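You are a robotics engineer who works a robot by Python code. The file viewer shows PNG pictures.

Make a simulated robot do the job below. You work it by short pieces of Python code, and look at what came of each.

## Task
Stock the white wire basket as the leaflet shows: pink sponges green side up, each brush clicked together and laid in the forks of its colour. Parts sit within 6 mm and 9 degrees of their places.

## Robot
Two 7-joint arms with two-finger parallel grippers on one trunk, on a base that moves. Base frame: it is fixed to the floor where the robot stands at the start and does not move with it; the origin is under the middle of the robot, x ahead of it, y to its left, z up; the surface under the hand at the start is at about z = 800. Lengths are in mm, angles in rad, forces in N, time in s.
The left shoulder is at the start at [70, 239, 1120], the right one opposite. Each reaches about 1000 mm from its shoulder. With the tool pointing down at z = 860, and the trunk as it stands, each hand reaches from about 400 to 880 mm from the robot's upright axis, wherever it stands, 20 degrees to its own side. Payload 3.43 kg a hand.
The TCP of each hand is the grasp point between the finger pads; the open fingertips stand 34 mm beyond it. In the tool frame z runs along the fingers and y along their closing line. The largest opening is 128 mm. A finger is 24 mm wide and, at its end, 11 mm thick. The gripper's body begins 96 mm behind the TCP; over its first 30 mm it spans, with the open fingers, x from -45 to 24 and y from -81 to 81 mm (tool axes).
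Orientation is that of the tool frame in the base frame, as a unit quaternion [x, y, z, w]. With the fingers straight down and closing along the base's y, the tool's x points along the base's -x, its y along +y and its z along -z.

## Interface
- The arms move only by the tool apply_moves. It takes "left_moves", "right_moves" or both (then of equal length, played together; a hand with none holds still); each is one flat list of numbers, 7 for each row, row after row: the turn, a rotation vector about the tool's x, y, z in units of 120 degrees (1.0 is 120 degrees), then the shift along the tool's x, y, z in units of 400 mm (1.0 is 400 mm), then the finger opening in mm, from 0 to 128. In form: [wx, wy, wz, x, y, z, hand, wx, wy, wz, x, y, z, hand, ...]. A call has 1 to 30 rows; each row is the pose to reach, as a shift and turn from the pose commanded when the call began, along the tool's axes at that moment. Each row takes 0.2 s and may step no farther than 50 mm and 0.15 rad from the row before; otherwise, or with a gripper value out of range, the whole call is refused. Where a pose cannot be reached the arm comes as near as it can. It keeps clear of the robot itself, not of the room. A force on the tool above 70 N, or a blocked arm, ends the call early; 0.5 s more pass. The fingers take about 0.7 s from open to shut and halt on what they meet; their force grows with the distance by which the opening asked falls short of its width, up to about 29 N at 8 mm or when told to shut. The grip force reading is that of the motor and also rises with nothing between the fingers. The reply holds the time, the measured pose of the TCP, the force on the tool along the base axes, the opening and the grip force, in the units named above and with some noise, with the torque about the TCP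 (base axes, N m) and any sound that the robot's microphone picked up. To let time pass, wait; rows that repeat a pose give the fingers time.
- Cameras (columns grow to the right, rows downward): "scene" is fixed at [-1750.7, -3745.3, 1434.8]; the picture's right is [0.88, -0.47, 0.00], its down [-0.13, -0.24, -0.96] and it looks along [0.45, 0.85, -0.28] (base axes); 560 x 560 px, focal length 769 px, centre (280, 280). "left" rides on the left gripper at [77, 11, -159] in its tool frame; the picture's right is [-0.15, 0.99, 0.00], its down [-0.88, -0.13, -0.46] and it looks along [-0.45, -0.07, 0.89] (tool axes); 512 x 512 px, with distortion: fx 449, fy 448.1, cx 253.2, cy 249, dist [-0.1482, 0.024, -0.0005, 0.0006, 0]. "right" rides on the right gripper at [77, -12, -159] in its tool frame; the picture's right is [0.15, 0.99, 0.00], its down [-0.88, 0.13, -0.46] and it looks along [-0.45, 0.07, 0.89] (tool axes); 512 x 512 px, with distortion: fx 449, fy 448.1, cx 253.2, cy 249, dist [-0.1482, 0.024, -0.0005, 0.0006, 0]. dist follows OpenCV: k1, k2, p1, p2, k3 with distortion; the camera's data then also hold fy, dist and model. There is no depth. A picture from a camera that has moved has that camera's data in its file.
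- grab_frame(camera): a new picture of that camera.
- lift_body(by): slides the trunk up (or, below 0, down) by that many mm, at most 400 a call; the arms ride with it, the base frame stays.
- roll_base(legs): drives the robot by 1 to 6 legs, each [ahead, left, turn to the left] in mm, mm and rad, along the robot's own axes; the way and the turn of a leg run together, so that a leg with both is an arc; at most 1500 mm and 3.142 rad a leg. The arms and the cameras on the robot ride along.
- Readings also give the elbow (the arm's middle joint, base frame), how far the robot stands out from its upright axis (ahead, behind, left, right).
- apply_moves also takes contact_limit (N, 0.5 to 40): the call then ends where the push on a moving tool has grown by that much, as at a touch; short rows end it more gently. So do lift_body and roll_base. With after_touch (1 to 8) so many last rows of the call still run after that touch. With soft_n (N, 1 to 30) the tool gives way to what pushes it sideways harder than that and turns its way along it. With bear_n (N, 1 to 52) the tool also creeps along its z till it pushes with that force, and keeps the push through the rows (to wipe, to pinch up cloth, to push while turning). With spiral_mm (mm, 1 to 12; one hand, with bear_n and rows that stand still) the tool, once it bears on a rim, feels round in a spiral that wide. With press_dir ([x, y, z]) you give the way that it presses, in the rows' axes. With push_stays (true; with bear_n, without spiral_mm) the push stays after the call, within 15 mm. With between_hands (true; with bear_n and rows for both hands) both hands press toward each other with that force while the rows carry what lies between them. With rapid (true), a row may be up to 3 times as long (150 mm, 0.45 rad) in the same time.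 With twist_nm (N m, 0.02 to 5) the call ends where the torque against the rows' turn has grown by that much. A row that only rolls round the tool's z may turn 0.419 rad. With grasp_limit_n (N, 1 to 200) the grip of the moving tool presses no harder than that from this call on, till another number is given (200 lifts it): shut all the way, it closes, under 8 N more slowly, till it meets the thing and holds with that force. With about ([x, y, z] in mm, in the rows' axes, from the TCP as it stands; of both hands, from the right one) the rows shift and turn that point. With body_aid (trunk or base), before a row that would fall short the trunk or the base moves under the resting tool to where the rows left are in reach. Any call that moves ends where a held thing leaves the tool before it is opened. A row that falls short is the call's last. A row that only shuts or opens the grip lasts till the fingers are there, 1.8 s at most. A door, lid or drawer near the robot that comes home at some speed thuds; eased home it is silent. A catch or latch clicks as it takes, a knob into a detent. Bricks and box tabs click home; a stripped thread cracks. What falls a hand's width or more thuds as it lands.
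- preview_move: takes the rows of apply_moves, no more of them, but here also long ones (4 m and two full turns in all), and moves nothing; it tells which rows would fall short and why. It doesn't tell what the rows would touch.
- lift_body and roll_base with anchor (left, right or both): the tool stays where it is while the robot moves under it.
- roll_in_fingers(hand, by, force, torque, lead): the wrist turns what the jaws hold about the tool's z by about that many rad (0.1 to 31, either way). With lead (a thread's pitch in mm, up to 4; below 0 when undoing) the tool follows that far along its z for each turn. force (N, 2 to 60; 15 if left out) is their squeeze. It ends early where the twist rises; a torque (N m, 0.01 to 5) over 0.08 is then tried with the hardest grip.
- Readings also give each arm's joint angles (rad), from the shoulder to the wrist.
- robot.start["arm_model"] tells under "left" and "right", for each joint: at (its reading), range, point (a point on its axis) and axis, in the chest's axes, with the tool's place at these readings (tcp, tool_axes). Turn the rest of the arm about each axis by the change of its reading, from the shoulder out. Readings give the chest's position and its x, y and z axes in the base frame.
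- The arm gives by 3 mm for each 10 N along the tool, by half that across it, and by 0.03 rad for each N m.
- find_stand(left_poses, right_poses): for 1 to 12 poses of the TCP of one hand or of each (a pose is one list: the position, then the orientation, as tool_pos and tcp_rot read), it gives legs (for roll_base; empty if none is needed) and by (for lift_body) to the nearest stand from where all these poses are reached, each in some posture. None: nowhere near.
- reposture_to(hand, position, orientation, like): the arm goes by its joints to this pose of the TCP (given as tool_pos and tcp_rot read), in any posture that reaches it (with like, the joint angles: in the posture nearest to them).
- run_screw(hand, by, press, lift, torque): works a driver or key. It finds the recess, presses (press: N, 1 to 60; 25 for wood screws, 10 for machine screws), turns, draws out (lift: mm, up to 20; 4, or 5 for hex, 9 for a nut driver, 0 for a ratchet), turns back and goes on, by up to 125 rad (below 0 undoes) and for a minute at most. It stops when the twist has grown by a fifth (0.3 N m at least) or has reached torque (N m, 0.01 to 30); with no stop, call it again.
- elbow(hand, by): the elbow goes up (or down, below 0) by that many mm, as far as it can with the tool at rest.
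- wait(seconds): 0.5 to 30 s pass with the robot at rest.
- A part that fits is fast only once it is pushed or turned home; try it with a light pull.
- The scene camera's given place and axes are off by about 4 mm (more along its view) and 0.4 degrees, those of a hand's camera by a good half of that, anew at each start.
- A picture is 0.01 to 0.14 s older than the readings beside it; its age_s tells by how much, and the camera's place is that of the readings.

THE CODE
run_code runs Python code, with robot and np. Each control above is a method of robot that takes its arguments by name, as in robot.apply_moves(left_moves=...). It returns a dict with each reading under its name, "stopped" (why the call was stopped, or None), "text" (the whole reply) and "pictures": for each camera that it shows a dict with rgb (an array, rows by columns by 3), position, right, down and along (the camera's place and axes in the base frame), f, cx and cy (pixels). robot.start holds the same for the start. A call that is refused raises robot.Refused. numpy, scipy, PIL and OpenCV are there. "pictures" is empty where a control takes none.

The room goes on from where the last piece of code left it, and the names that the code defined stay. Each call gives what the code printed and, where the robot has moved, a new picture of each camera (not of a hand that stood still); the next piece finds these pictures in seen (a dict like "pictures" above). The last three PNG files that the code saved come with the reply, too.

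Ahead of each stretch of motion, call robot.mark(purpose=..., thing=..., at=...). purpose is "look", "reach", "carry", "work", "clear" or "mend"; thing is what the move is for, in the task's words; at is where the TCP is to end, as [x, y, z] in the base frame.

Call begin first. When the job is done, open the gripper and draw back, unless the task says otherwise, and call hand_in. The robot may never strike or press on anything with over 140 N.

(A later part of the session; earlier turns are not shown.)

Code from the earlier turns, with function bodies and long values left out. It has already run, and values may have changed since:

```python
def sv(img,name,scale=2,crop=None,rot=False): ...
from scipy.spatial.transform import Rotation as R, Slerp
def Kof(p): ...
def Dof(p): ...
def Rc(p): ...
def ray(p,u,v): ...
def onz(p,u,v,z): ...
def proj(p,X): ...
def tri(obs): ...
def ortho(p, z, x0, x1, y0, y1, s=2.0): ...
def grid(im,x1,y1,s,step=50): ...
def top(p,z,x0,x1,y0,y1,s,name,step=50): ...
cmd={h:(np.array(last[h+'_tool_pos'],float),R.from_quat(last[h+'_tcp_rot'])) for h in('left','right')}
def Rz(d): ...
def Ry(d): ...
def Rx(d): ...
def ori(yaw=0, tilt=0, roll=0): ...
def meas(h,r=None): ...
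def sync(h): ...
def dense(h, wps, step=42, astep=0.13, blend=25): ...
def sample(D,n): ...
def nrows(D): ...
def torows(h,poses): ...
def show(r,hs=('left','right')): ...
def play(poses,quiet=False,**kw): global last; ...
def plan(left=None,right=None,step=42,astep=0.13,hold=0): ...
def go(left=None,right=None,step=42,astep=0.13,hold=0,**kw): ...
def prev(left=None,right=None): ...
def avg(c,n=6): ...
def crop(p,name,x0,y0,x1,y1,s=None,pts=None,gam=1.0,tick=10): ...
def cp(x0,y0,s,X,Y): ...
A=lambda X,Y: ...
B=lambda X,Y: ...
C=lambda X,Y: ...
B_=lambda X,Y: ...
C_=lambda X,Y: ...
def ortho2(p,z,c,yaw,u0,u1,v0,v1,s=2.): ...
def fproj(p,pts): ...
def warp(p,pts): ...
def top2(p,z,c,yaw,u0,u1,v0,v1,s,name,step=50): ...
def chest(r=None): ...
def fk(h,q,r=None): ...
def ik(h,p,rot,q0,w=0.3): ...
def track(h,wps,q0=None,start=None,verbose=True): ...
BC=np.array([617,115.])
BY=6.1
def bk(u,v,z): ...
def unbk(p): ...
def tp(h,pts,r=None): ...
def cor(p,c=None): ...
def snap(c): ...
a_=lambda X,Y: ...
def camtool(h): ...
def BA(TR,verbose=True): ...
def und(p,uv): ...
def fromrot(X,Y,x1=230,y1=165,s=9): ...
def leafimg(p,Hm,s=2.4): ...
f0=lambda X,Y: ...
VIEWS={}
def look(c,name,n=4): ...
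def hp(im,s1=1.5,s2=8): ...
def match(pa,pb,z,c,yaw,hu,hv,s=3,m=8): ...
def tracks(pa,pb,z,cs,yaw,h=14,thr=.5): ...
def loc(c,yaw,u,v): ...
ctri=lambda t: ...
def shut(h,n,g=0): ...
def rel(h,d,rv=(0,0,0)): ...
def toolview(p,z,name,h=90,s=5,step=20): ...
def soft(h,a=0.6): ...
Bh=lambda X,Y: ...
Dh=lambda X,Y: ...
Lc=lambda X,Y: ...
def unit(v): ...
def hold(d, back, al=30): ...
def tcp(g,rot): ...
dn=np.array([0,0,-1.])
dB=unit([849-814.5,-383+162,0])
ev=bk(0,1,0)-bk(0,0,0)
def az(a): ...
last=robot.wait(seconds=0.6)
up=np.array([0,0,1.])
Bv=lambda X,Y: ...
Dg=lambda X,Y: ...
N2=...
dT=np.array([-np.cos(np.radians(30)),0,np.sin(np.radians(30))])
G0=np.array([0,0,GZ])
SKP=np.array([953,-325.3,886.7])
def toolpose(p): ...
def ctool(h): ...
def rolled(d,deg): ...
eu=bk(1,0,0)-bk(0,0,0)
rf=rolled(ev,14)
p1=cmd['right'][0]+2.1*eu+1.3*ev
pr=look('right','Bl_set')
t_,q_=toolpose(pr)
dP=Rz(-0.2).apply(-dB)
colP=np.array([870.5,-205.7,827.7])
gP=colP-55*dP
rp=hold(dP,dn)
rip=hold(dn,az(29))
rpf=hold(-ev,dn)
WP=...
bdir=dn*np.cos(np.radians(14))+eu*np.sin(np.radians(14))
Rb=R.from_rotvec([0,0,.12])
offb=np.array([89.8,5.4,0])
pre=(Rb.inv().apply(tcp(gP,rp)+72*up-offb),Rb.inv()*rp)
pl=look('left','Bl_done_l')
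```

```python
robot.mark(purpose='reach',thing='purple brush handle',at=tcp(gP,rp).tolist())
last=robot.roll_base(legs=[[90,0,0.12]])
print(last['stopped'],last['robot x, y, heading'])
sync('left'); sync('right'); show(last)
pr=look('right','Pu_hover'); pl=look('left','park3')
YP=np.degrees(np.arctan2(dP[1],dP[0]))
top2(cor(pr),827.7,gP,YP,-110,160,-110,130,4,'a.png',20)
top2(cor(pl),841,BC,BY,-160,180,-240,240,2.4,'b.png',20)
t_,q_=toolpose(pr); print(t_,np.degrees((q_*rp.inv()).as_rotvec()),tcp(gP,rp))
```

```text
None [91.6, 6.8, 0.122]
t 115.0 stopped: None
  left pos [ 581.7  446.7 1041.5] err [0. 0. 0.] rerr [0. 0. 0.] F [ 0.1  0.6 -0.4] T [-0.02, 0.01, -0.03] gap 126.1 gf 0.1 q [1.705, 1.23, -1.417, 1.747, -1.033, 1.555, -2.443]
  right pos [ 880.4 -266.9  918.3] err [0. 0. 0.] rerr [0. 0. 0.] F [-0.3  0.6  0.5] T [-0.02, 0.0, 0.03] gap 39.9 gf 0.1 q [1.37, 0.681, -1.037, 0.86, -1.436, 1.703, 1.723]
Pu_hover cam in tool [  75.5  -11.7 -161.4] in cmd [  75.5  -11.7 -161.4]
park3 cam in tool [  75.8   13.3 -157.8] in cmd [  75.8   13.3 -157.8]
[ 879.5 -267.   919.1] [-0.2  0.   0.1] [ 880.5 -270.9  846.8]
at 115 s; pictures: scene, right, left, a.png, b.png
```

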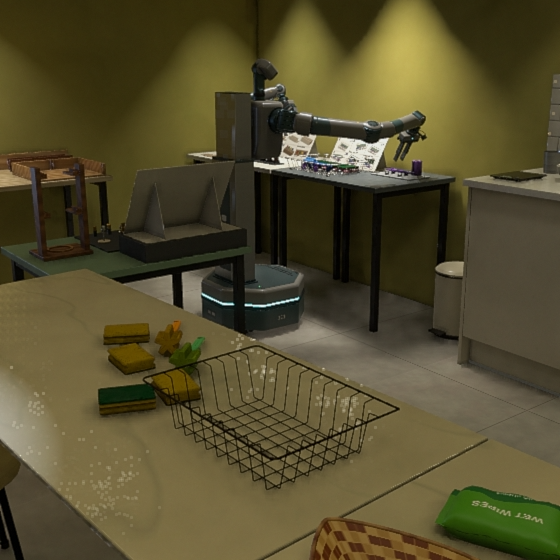

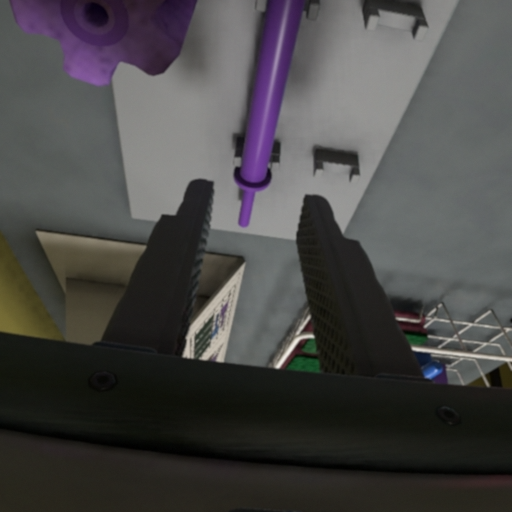

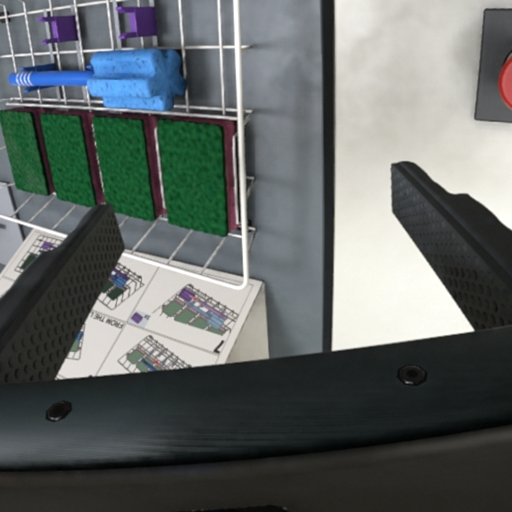

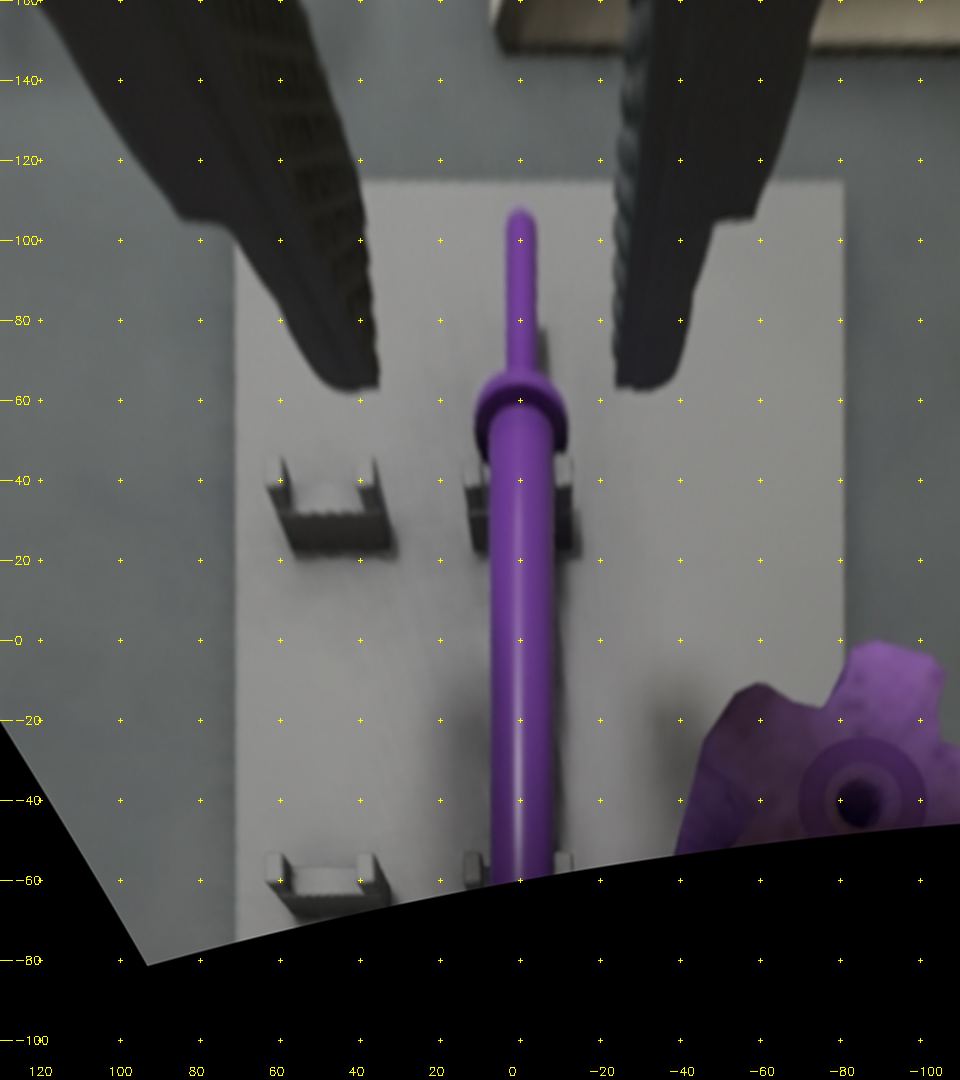

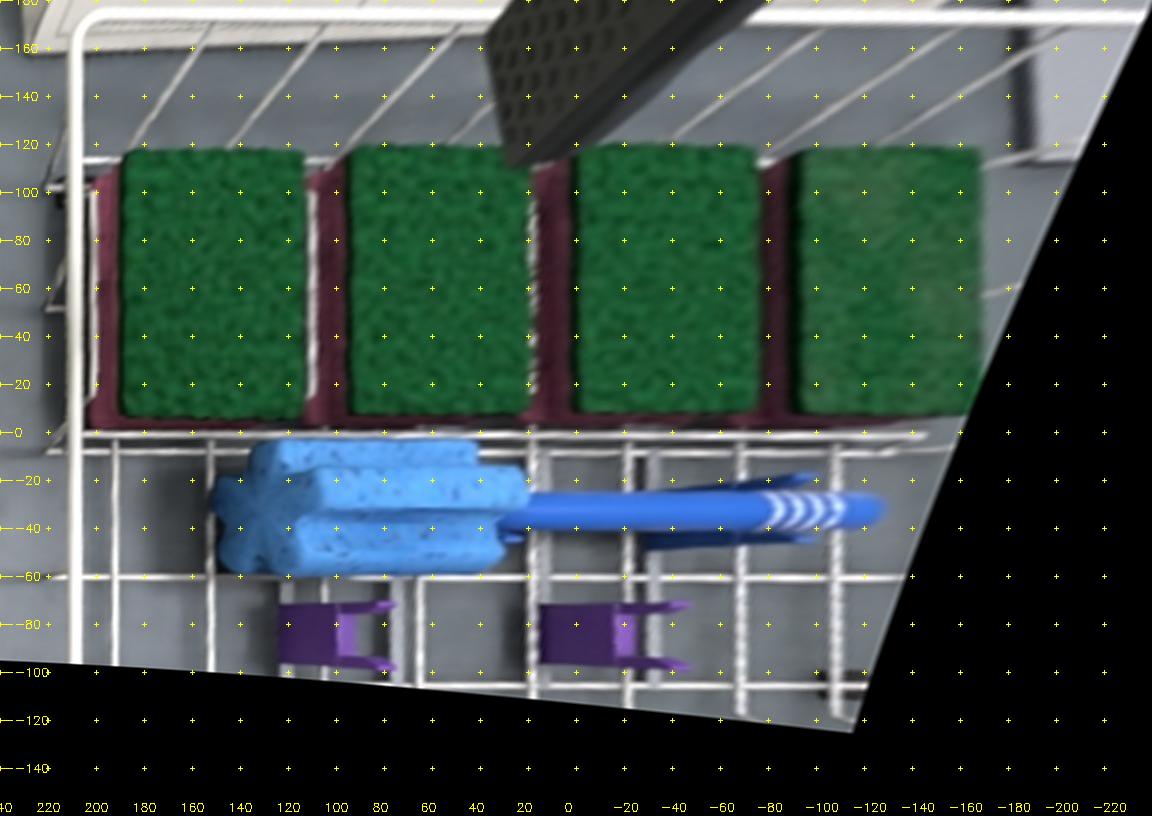

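```python
cmd['right']=((cmd['right'][0]+t_)/2,cmd['right'][1])
gP2=gP+(-0.3)*np.cross(up,dP)
go(right=[(tcp(gP2,rp)+25*up,rp,34),(tcp(gP2,rp),rp,34)],step=25)
pr=look('right','Pu_down')
t_,q_=toolpose(pr); print(t_-tcp(gP2,rp),np.degrees((q_*rp.inv()).as_rotvec()))
top2(cor(pr),827.7,gP2,YP,-70,130,-70,70,5,'a.png',10)
crop(pr,'b.png',190,230,330,380,7,gam=0.6)
```

```text
t 116.2 stopped: None
  right pos [ 881.3 -271.6  847.5] err [ 0.6 -0.7  0.7] rerr [-0.3 -0.   0.1] F [0.2 0.7 0.1] T [-0.02, 0.0, 0.02] gap 33.7 gf 0.1 q [1.276, 0.668, -1.049, 0.82, -1.449, 1.616, 1.644]
   right joints allow a turn about the tool's z of: [1.396, -4.538]
Pu_down cam in tool [  75.9   -9.8 -160.2] in cmd [  75.5  -10.6 -161.5]
[-2.  -0.8  0.4] [-0.1 -0.   0. ]
b.png origin 190 230 scale 7
at 116 s; pictures: scene, right, a.png, b.png
```

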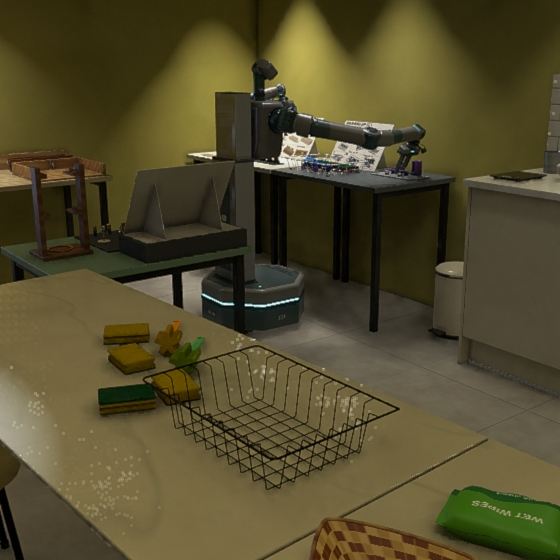

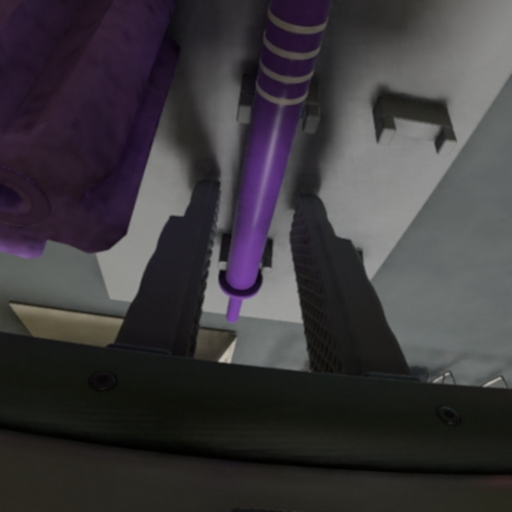

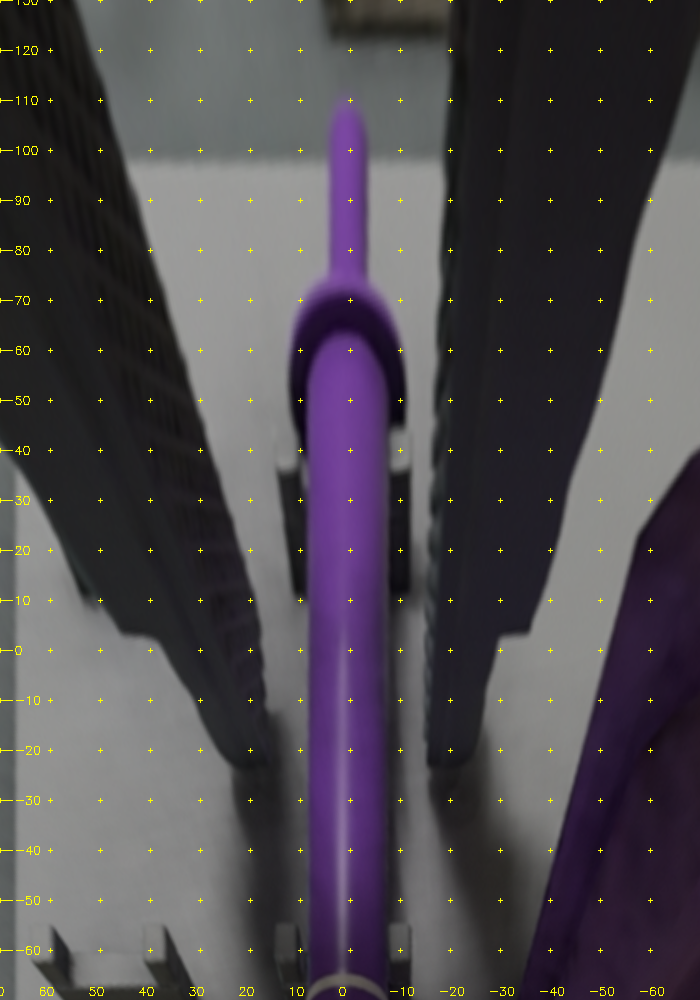

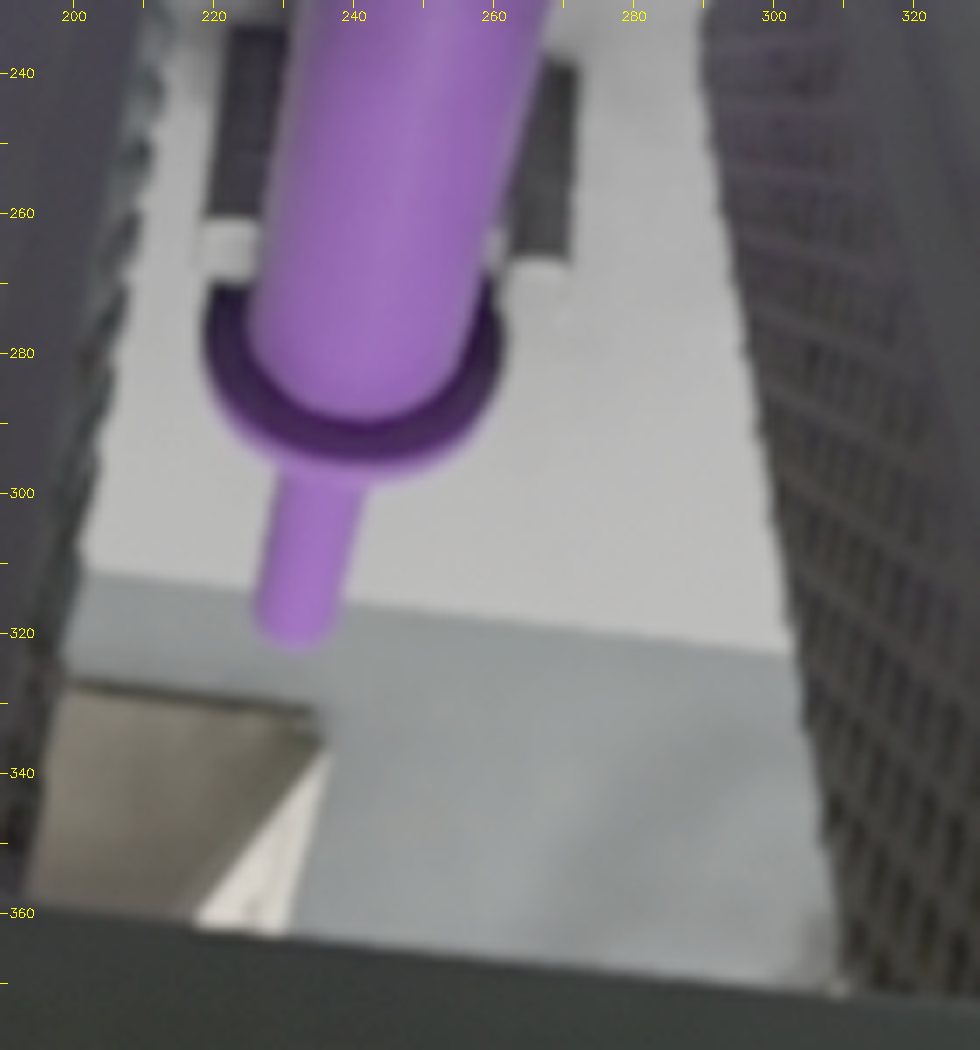

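```python
play({'right':[(*rel('right',[0,-1.2,0]),0)]},grasp_limit_n=200)
print(onz(cor(VIEWS['Pu_hover']),96,17,886.5))
for k in('Bl_in1','Bl_in2','Bl_up'): pass
print(ctri([(VIEWS['Pu_hover'],96,17),(VIEWS['Bl_above'],409,323.3),(VIEWS['Bl_in2'],452.5,284.5)]+N2['psock']))
SKP=np.array([954.5,-326.3,886.5])
W=[(tcp(gP2+[0,0,85],rp),rp,0),(tcp([*SKP[:2],1035],rip),rip,0),(tcp([*SKP[:2],1004],rip),rip,0)]
PL=plan(right=W)
for p,q,g in PL['right']:
    t=p+q.apply(G0+104*dT); print(t,'dist P',np.linalg.norm((t-SKP)[:2]).round(),'end',p+q.apply(G0-118*dT),'cam',p+q.apply([77,-12,-159]))
r=robot.preview_move(right_moves=torows('right',PL['right'])); print(r['text'])
```

```text
t 116.9 stopped: None
  right pos [ 881.6 -271.8  846.8] err [-0.3 -1.1  0. ] rerr [ 0.1  0.  -0. ] F [-2.2 -0.2  1. ] T [-0.02, 0.06, -0.03] gap 14.6 gf 28.7 q [1.278, 0.663, -1.047, 0.803, -1.447, 1.616, 1.635]
   right joints allow a turn about the tool's z of: [1.396, -4.538]
[ 951.7 -324.2  886.5]
(array([ 952.9, -326.5,  888.9]), [array([-5.7, -3.5]), array([-3. ,  1.5]), array([-3.9,  3.5]), array([-0.6,  4.5]), array([-1.2,  0.8])])
[ 864.2 -157.1  852.5] dist P 192.0 end [ 897.7 -376.5  852.5] cam [ 915.5 -413.5  970.7]
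[ 863.7 -157.2  893.7] dist P 192.0 end [ 897.1 -376.6  893.7] cam [ 914.9 -413.6 1012. ]
[ 861.2 -160.5  912.5] dist P 190.0 end [ 904.  -378.2  919.5] cam [ 917.7 -411.6 1039.3]
[ 857.7 -167.2  911.8] dist P 186.0 end [ 916.8 -380.2  932.7] cam [ 922.1 -407.6 1054.7]
[ 855.1 -174.7  910.7] dist P 181.0 end [ 928.7 -381.1  946.6] cam [ 925.2 -403.  1069.8]
[ 853.5 -183.   909.4] dist P 175.0 end [ 939.6 -381.   961.2] cam [ 926.8 -398.2 1084.4]
[ 853.  -192.   907.9] dist P 168.0 end [ 949.5 -379.9  976.2] cam [ 927.  -393.2 1098.5]
[ 853.7 -201.5  906.3] dist P 160.0 end [ 958.1 -377.9  991.5] cam [ 925.8 -388.2 1111.9]
[ 855.6 -211.5  904.9] dist P 151.0 end [ 965.5 -375.2 1006.9] cam [ 923.4 -383.3 1124.5]
[ 858.7 -222.   903.7] dist P 142.0 end [ 971.5 -371.8 1022.5] cam [ 919.8 -378.7 1136.2]
[ 863.  -232.7  902.8] dist P 131.0 end [ 976.2 -367.8 1037.8] cam [ 915.  -374.4 1146.8]
[ 868.6 -243.5  902.4] dist P 119.0 end [ 979.4 -363.3 1052.9] cam [ 909.4 -370.6 1156.4]
[ 875.2 -254.4  902.6] dist P 107.0 end [ 981.1 -358.6 1067.6] cam [ 902.9 -367.5 1164.9]
[ 883.  -265.2  903.5] dist P 94.0 end [ 981.5 -353.6 1081.8] cam [ 895.8 -365.1 1172.2]
[ 891.8 -275.9  905.2] dist P 80.0 end [ 980.5 -348.6 1095.2] cam [ 888.2 -363.6 1178.4]
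[ 901.6 -286.2  907.7] dist P 66.0 end [ 978.2 -343.7 1107.9] cam [ 880.2 -362.9 1183.3]
[ 912.2 -296.1  911.1] dist P 52.0 end [ 974.8 -339.1 1119.7] cam [ 872.2 -363.3 1187.2]
[ 923.5 -305.4  915.4] dist P 37.0 end [ 970.2 -334.8 1130.5] cam [ 864.2 -364.7 1189.9]
[ 935.3 -314.2  920.8] dist P 23.0 end [ 964.7 -330.9 1140.2] cam [ 856.4 -367.1 1191.5]
[ 947.6 -322.2  927.1] dist P 8.0 end [ 958.3 -327.8 1148.8] cam [ 849.1 -370.7 1192.2]
[ 954.5 -326.3  918.6] dist P 0.0 end [ 954.5 -326.3 1140.6] cam [ 845.3 -373.1 1179.8]
[ 954.5 -326.3  900. ] dist P 0.0 end [ 954.5 -326.3 1122. ] cam [ 845.3 -373.1 1161.2]
every row is in reach
at 117 s; pictures: scene, right
```

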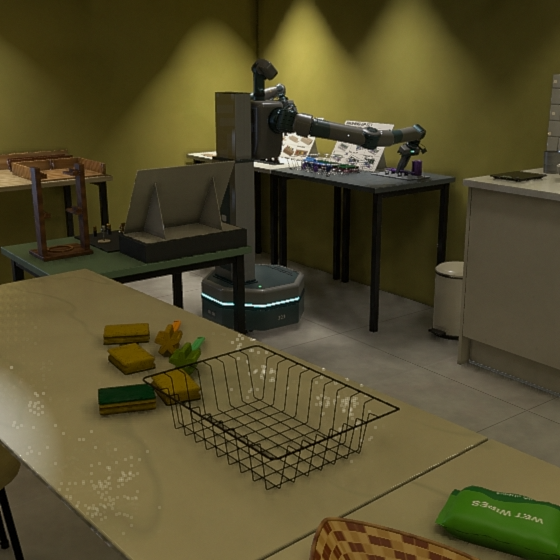

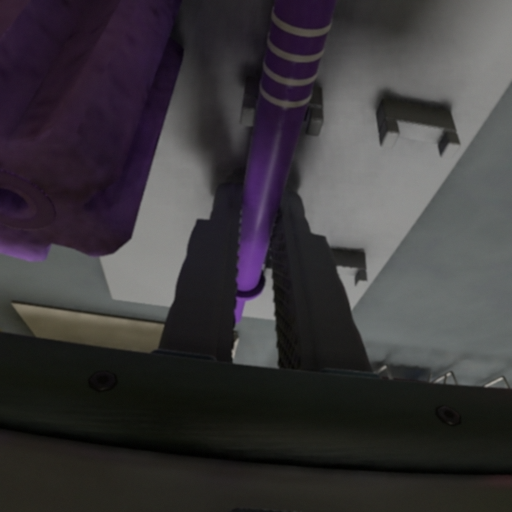

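```python
robot.mark(purpose='carry',thing='purple brush handle',at=W[-1][0].tolist())
play(PL)
pr=look('right','Pu_above',8)
crop(pr,'a.png',190,230,330,380,7,gam=0.6)
t_,q_=toolpose(pr); tipw=t_+q_.apply(G0+104*dT); print(tipw,np.degrees((q_*rip.inv()).as_rotvec()))
top2(cor(pr),886.5,tipw,29,-35,35,-45,25,12,'b.png',10)
tb,qb=toolpose(VIEWS['Bl_above']); tipb=tb+qb.apply(G0+104*dT); print(tipb)
top2(cor(VIEWS['Bl_above']),886.5,tipb,5,-35,35,-45,25,12,'c.png',10)
```

```text
t 121.9 stopped: None
  right pos [ 937.7 -337.6 1017. ] err [-0.1 -2.1  2. ] rerr [ 0.1 -0.2 -0.2] F [ 0.5 -0.1 -0.6] T [0.0, -0.01, -0.03] gap 14.6 gf 28.9 q [1.201, 1.08, -0.99, 1.51, -1.731, 0.754, -0.035]
   right joints allow a turn about the tool's z of: [3.142, -2.967]
Pu_above cam in tool [  76.9  -10.2 -160.4] in cmd [  77.5   -8.7 -162.6]
a.png origin 190 230 scale 7
[ 957.1 -329.7  903.1] [ 0.2 -0.2 -0.2]
[ 927.3 -206.5  901.6]
at 122 s; pictures: scene, right, a.png, b.png, c.png
```

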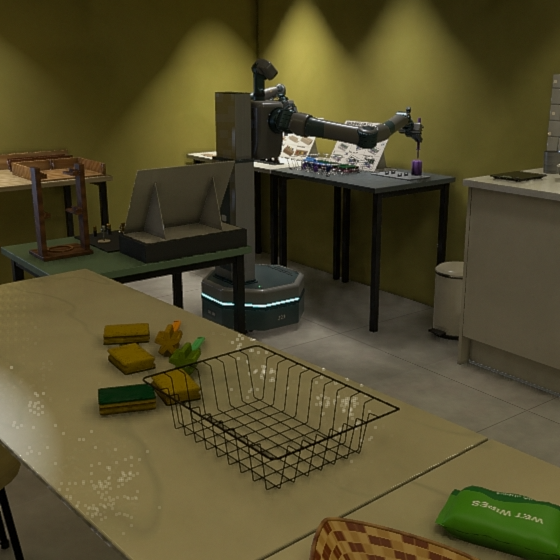

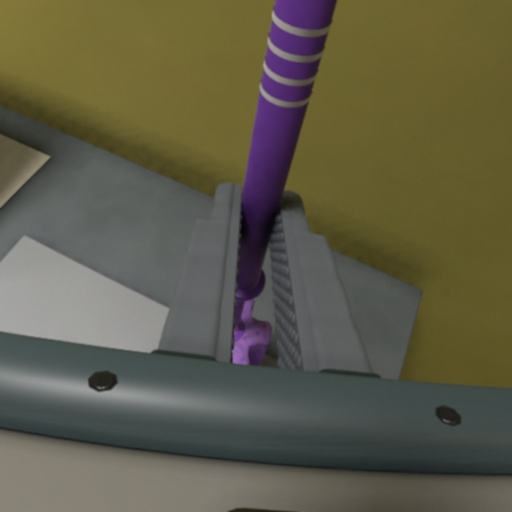

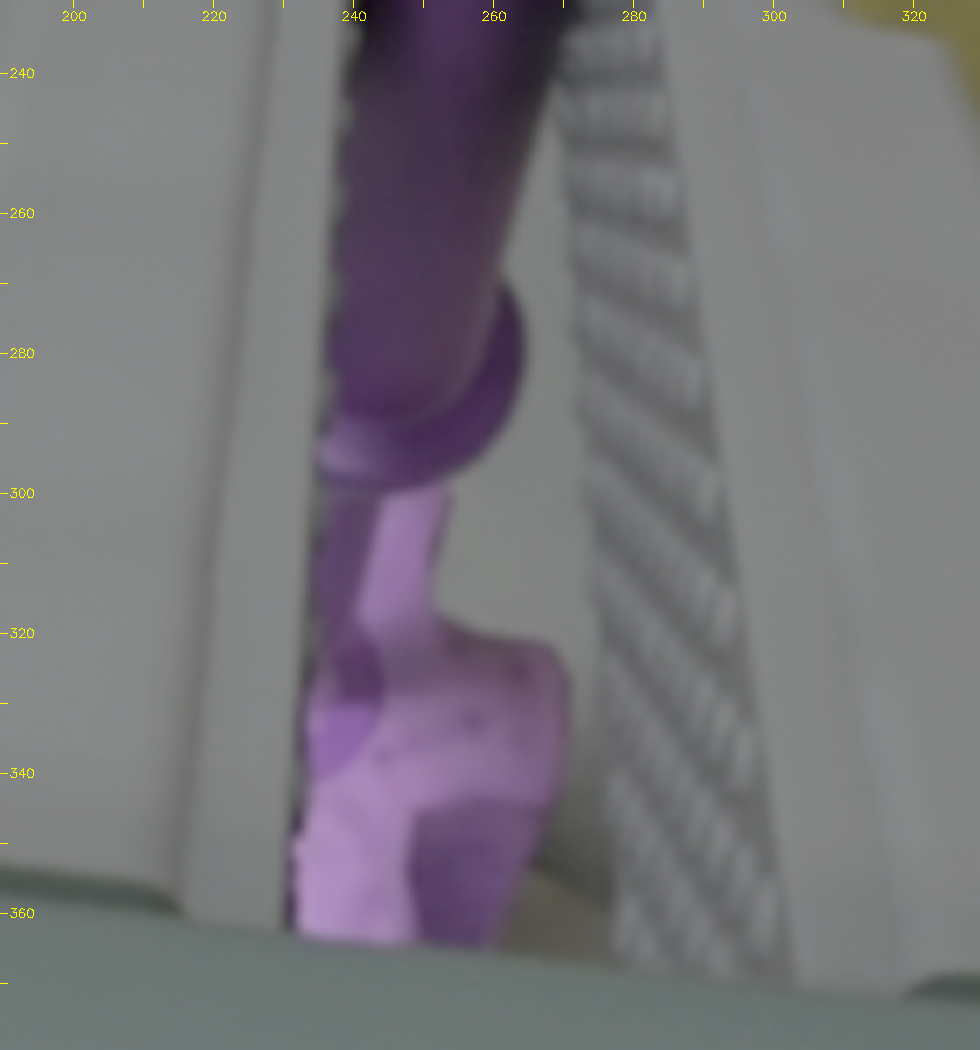

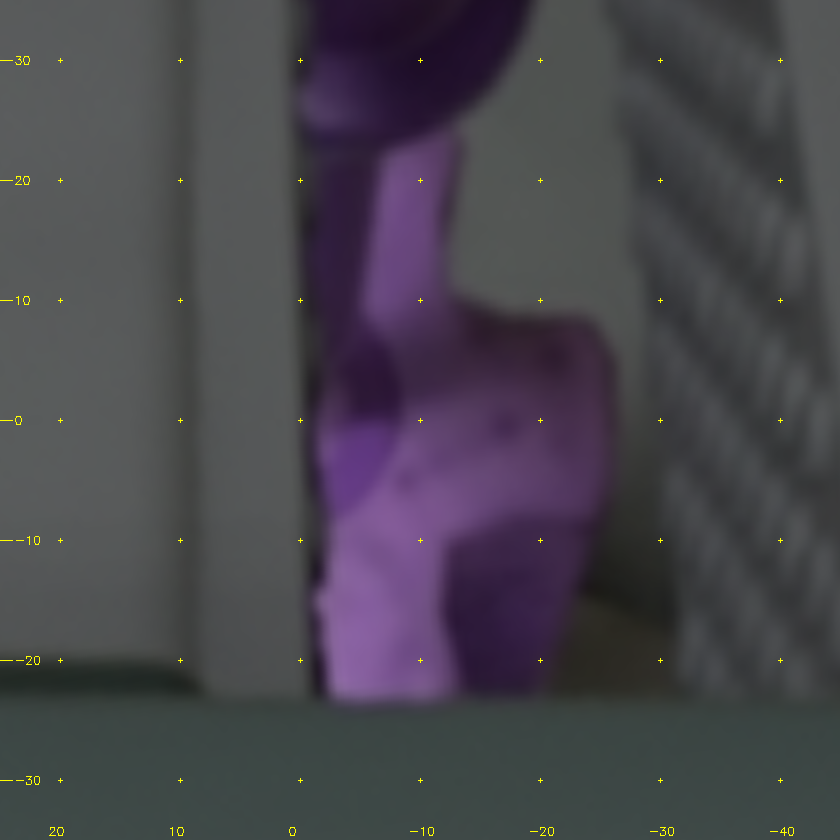

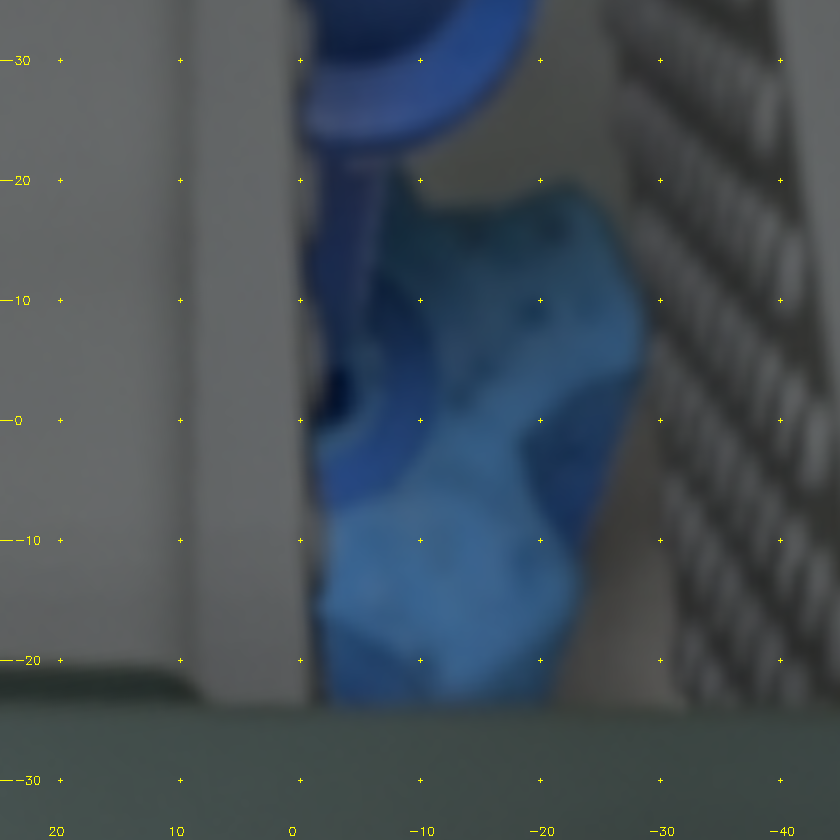

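```python
p0=cmd['right'][0]+0.6*az(29)+2.8*az(119)
robot.mark(purpose='work',thing='purple brush handle into purple head',at=(p0-[0,0,64]).tolist())
r=go(right=[(p0-[0,0,8],rip,0),(p0-[0,0,32],rip,0)],step=12,contact_limit=3)
pr=look('right','Pu_in1')
crop(pr,'a.png',190,230,330,380,7,gam=0.6)
```

```text
t 123.6 stopped: None
  right pos [ 937.  -335.1  984.9] err [-0.  -2.3  1.9] rerr [ 0.1 -0.1 -0.2] F [ 0.6 -0.4  0.2] T [0.0, -0.01, 0.0] gap 14.6 gf 28.4 q [1.145, 1.079, -0.997, 1.517, -1.754, 0.696, -0.03]
   right joints allow a turn about the tool's z of: [3.142, -2.967]
Pu_in1 cam in tool [  76.7  -11.  -159.3] in cmd [  77.4   -9.1 -161.4]
a.png origin 190 230 scale 7
at 124 s; pictures: scene, right, a.png
```

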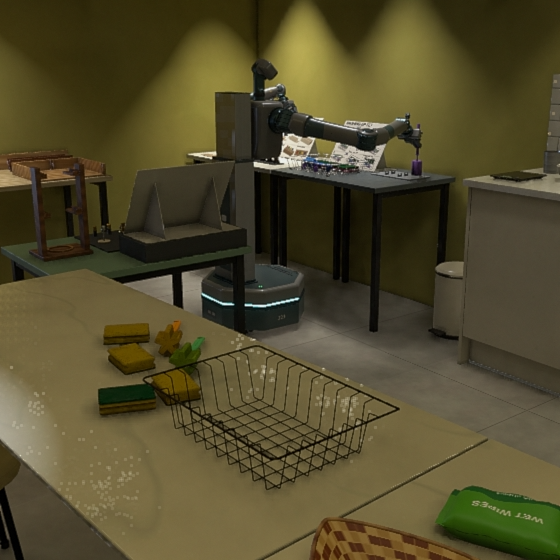

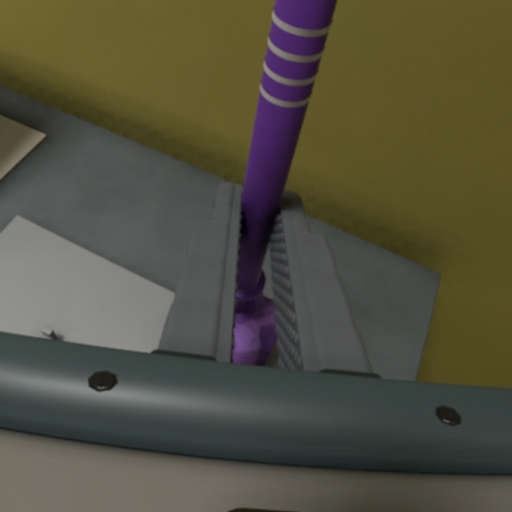

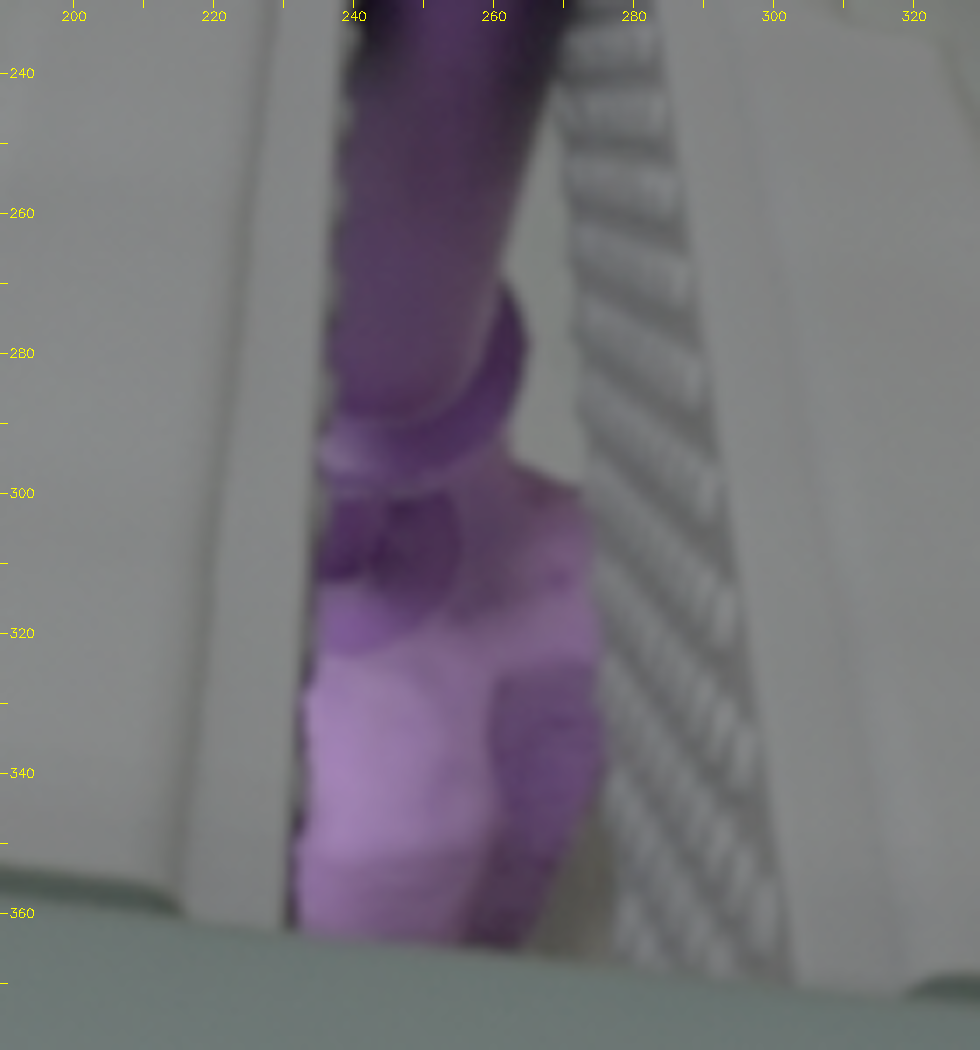

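```python
r=go(right=[(p0-[0,0,56],rip,0),(p0-[0,0,72],rip,0)],step=8,contact_limit=25)
pr=look('right','Pu_in2')
crop(pr,'a.png',190,230,330,380,7,gam=0.6)
```

```text
t 125.7 stopped: None
  right pos [ 935.6 -334.7  952.7] err [-1.4 -1.9  9.7] rerr [ 0.1 -0.8 -0.1] F [-1.  -2.2 14.2] T [-0.05, -0.04, 0.01] gap 14.6 gf 29.0 q [1.084, 1.075, -1.0, 1.506, -1.768, 0.625, -0.047]
   right joints allow a turn about the tool's z of: [3.142, -2.967] | heard: snap
Pu_in2 cam in tool [  77.9  -10.3 -159.8] in cmd [  83.1  -10.2 -167.4]
a.png origin 190 230 scale 7
at 126 s; pictures: scene, right, a.png
```

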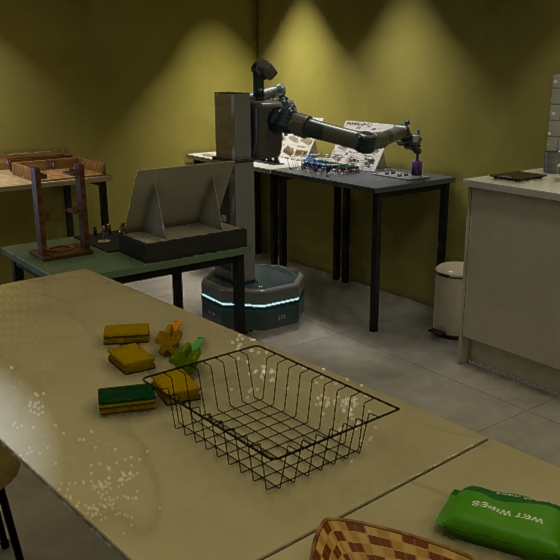

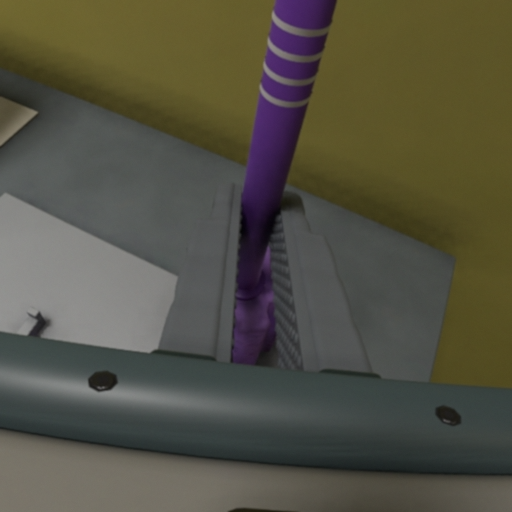

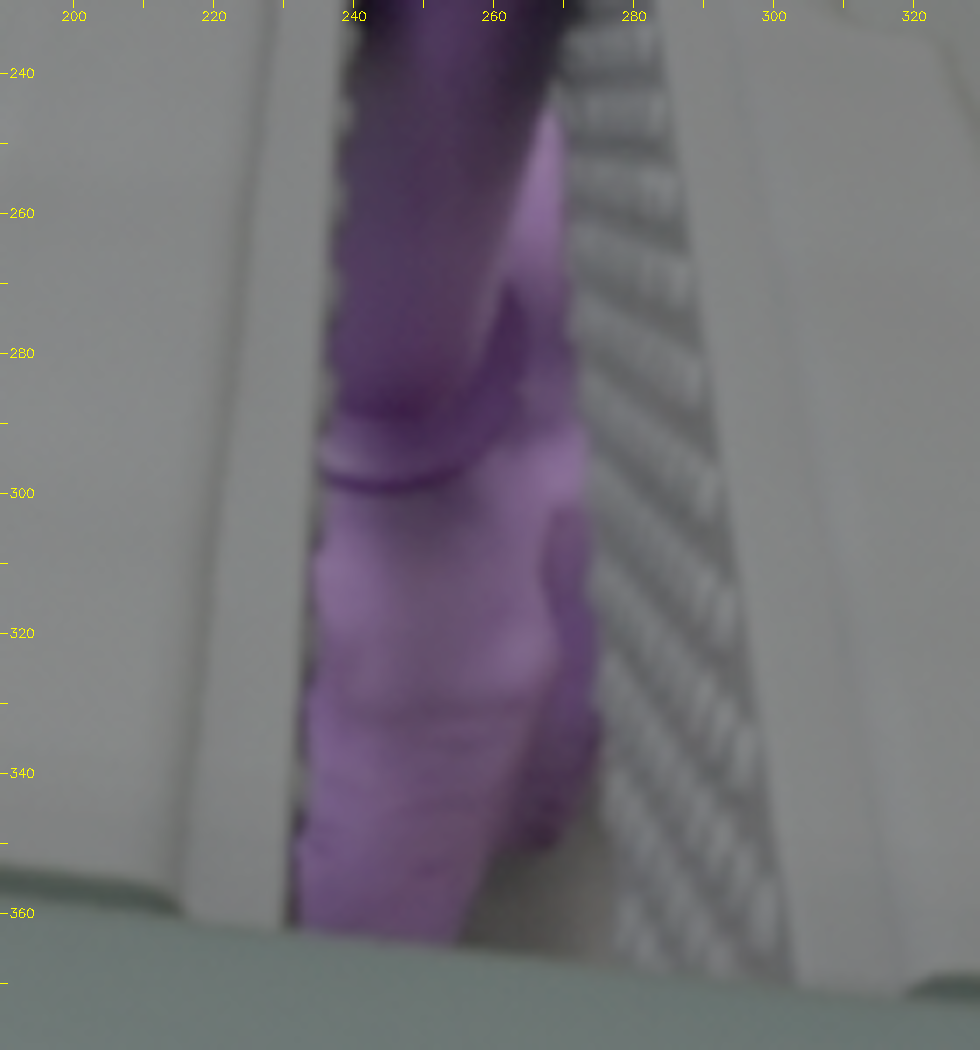

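```python
robot.mark(purpose='work',thing='purple brush',at=(p0+[0,0,-5]).tolist())
r=go(right=[(p0+[0,0,-5],rip,0)],step=30)
pr=look('right','Pu_up')
crop(pr,'a.png',190,230,330,380,7,gam=0.6)
sv(snap('scene')['rgb'],'s.png',7,(330,100,450,200))
soft('right',.7)
sl=Slerp([0,1],R.concatenate([rip,rpf]))
W=[([790,-215,1060],sl(0.36),0),(tcp(bk(-86,8.3,955),rpf),rpf,0),(tcp(bk(-86,8.3,885),rpf),rpf,0)]
PL=plan(right=W)
for p,q,g in PL['right']:
    print(p,'head end',p+q.apply(G0+135*dT),'end',p+q.apply(G0-118*dT),'cam',p+q.apply([77,-12,-159]))
r=robot.preview_move(right_moves=torows('right',PL['right']+[(tcp(bk(-86,8.3,842),rpf),rpf,0)])); print(r['text'])
print(tp('left',[[0,-75,34],[0,-81,-96],[77,11,-159]]),last['left_elbow'])
```

```text
t 126.7 stopped: None
  right pos [ 936.3 -334.7 1011. ] err [-0.7 -1.9  1. ] rerr [ 0.2 -0.1 -0.1] F [0.  0.2 0.1] T [0.0, -0.01, -0.01] gap 14.6 gf 29.2 q [1.206, 1.082, -1.009, 1.518, -1.738, 0.742, -0.019]
   right joints allow a turn about the tool's z of: [3.142, -2.967]
Pu_up cam in tool [  78.8  -10.5 -159.4] in cmd [  78.5   -9.1 -161.4]
a.png origin 190 230 scale 7
[ 920.3 -320.9 1016.2] head end [ 932.4 -319.4  869.4] end [ 939.6 -305.1 1121.9] cam [ 833.3 -353.3 1167. ]
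[ 893.2 -298.9 1025.3] head end [ 898.3 -311.2  878.6] end [ 916.6 -271.6 1127.8] cam [ 815.7 -321.3 1182.9]
[ 866.1 -276.9 1034.4] head end [ 865.  -303.3  889.5] end [ 892.6 -238.3 1132.5] cam [ 797.8 -288.  1197.4]
[ 839.1 -254.9 1043.5] head end [ 832.7 -295.5  902.1] end [ 867.6 -205.3 1135.9] cam [ 779.4 -253.8 1210.2]
[ 812.  -232.9 1052.6] head end [ 801.5 -287.6  916.3] end [ 841.7 -172.8 1138.1] cam [ 760.4 -218.8 1221.4]
[ 785.5 -209.1 1058.5] head end [ 772.  -277.3  928.7] end [ 815.4 -139.4 1136.4] cam [ 741.  -181.7 1227.7]
[ 761.3 -177.5 1050.5] head end [ 746.1 -257.4  927.8] end [ 790.5  -99.8 1120.6] cam [ 722.6 -137.7 1218.7]
[ 737.1 -145.9 1042.5] head end [ 721.2 -237.   928. ] end [ 764.9  -60.9 1104.3] cam [ 703.4  -93.5 1208.3]
[ 712.9 -114.3 1034.6] head end [ 697.2 -215.8  929.1] end [ 738.5  -22.9 1087.4] cam [ 683.4  -49.4 1196.6]
[ 688.6  -82.7 1026.6] head end [ 674.2 -193.8  931. ] end [ 711.4   14.2 1070.1] cam [ 662.6   -5.4 1183.7]
[ 664.4  -51.1 1018.6] head end [ 652.2 -170.8  933.6] end [ 683.5   50.3 1052.6] cam [ 640.8   38.3 1169.6]
[ 640.2  -19.5 1010.6] head end [ 631.1 -146.7  936.9] end [ 655.1   85.4 1034.9] cam [ 618.1   81.4 1154.4]
[ 616.    12.1 1002.6] head end [ 610.8 -121.3  940.5] end [ 626.   119.3 1017.1] cam [ 594.5  124.  1138.1]
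[591.8  43.7 994.6] head end [591.5 -94.8 944.5] end [596.3 152.1 999.4] cam [ 569.8  165.8 1120.9]
[567.6  75.3 986.6] head end [572.9 -66.9 948.6] end [566.3 183.8 981.9] cam [ 544.2  206.7 1102.9]
[543.4 106.9 978.7] head end [555.  -37.6 952.7] end [535.8 214.4 964.7] cam [ 517.7  246.6 1084.3]
[529.4 125.1 956.8] head end [545.  -20.1 937.8] end [518.1 231.4 937.8] cam [ 502.   269.1 1056. ]
[529.4 125.1 922.3] head end [545.  -20.1 903.3] end [518.1 231.4 903.3] cam [ 502.   269.1 1021.5]
[529.4 125.1 904.1] head end [545.  -20.1 885. ] end [518.1 231.4 885. ] cam [ 502.   269.1 1003.3]
every row is in reach
[[ 598.5  366.2 1048.4]
 [ 591.8  425.2 1164.2]
 [ 493.4  517.4 1177.6]] [252.5, 662.3, 1158.6]
at 127 s; pictures: scene, right, a.png, s.png
```

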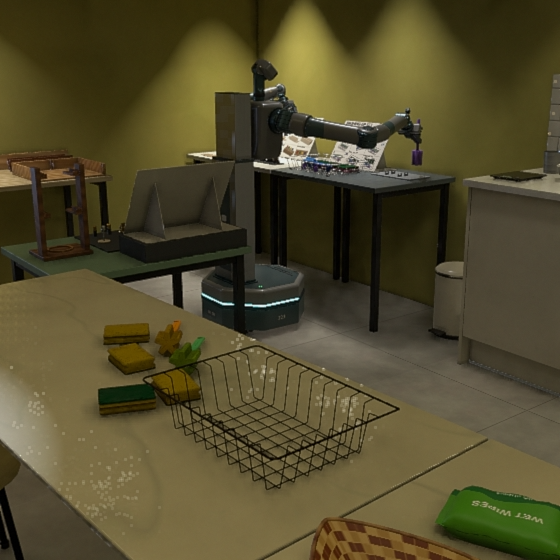

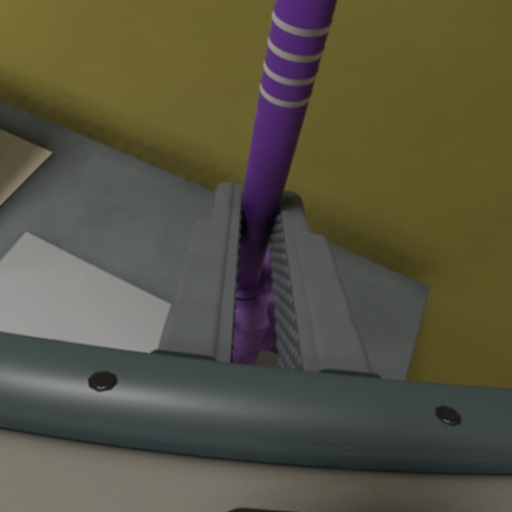

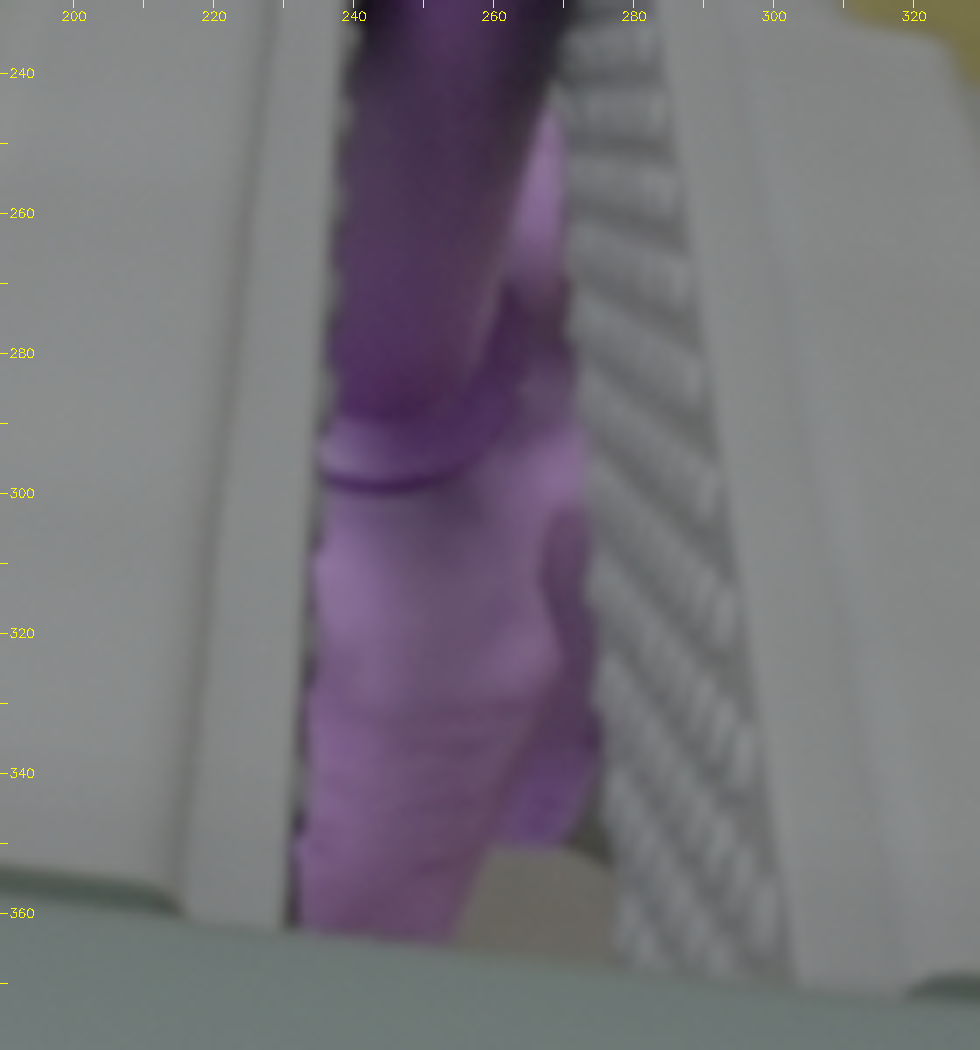

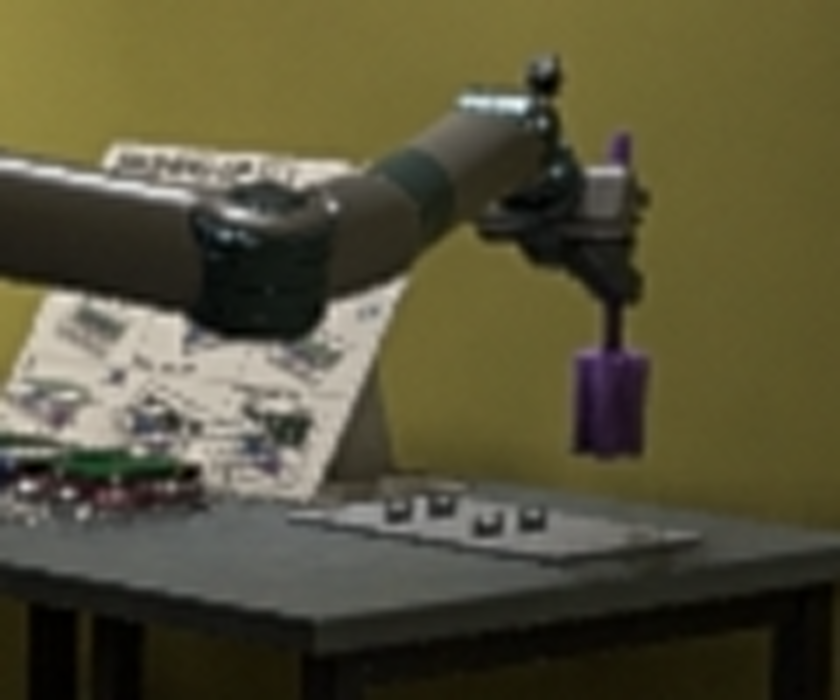

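```python
robot.mark(purpose='carry',thing='purple brush',at=tcp(bk(-86,8.3,844),rpf).tolist())
play(PL)
pr=look('right','Pu_fork'); pl=look('left','Pu_fork_l')
t_,q_=toolpose(pr)
for s_ in(-80,0,36,55): print(s_,unbk(t_+q_.apply(G0+s_*dT)))
print('cam',unbk(cor(pr)['position']))
top2(cor(pr),853,BC,BY,-130,20,-110,130,4.6,'b.png',10)
crop(pl,'a.png',0,0,240,140,5,gam=0.8)
```

```text
t 131.2 stopped: None
  right pos [528.3 125.1 903.8] err [-1.1  0.  -0.3] rerr [-0.1 -0.1  0.1] F [-0.4  0.3 -0.3] T [0.02, -0.01, 0.03] gap 14.6 gf 29.0 q [1.838, -0.175, -1.894, 1.674, -1.234, 1.702, 0.187]
   right joints allow a turn about the tool's z of: [2.793, -3.142]
Pu_fork cam in tool [  75.6  -11.2 -158.7] in cmd [  76.2  -12.8 -158.4]
Pu_fork_l cam in tool [  76.4   10.3 -158.3] in cmd [  76.7   12.1 -158.3]
-80 [-85.7  87.6 882.6]
0 [-85.4   7.6 882.6]
36 [-85.3 -28.4 882.7]
55 [-85.2 -47.4 882.7]
cam [-98.9 164.2 999.8]
a.png origin 0 0 scale 5
at 131 s; pictures: scene, right, b.png, a.png
```

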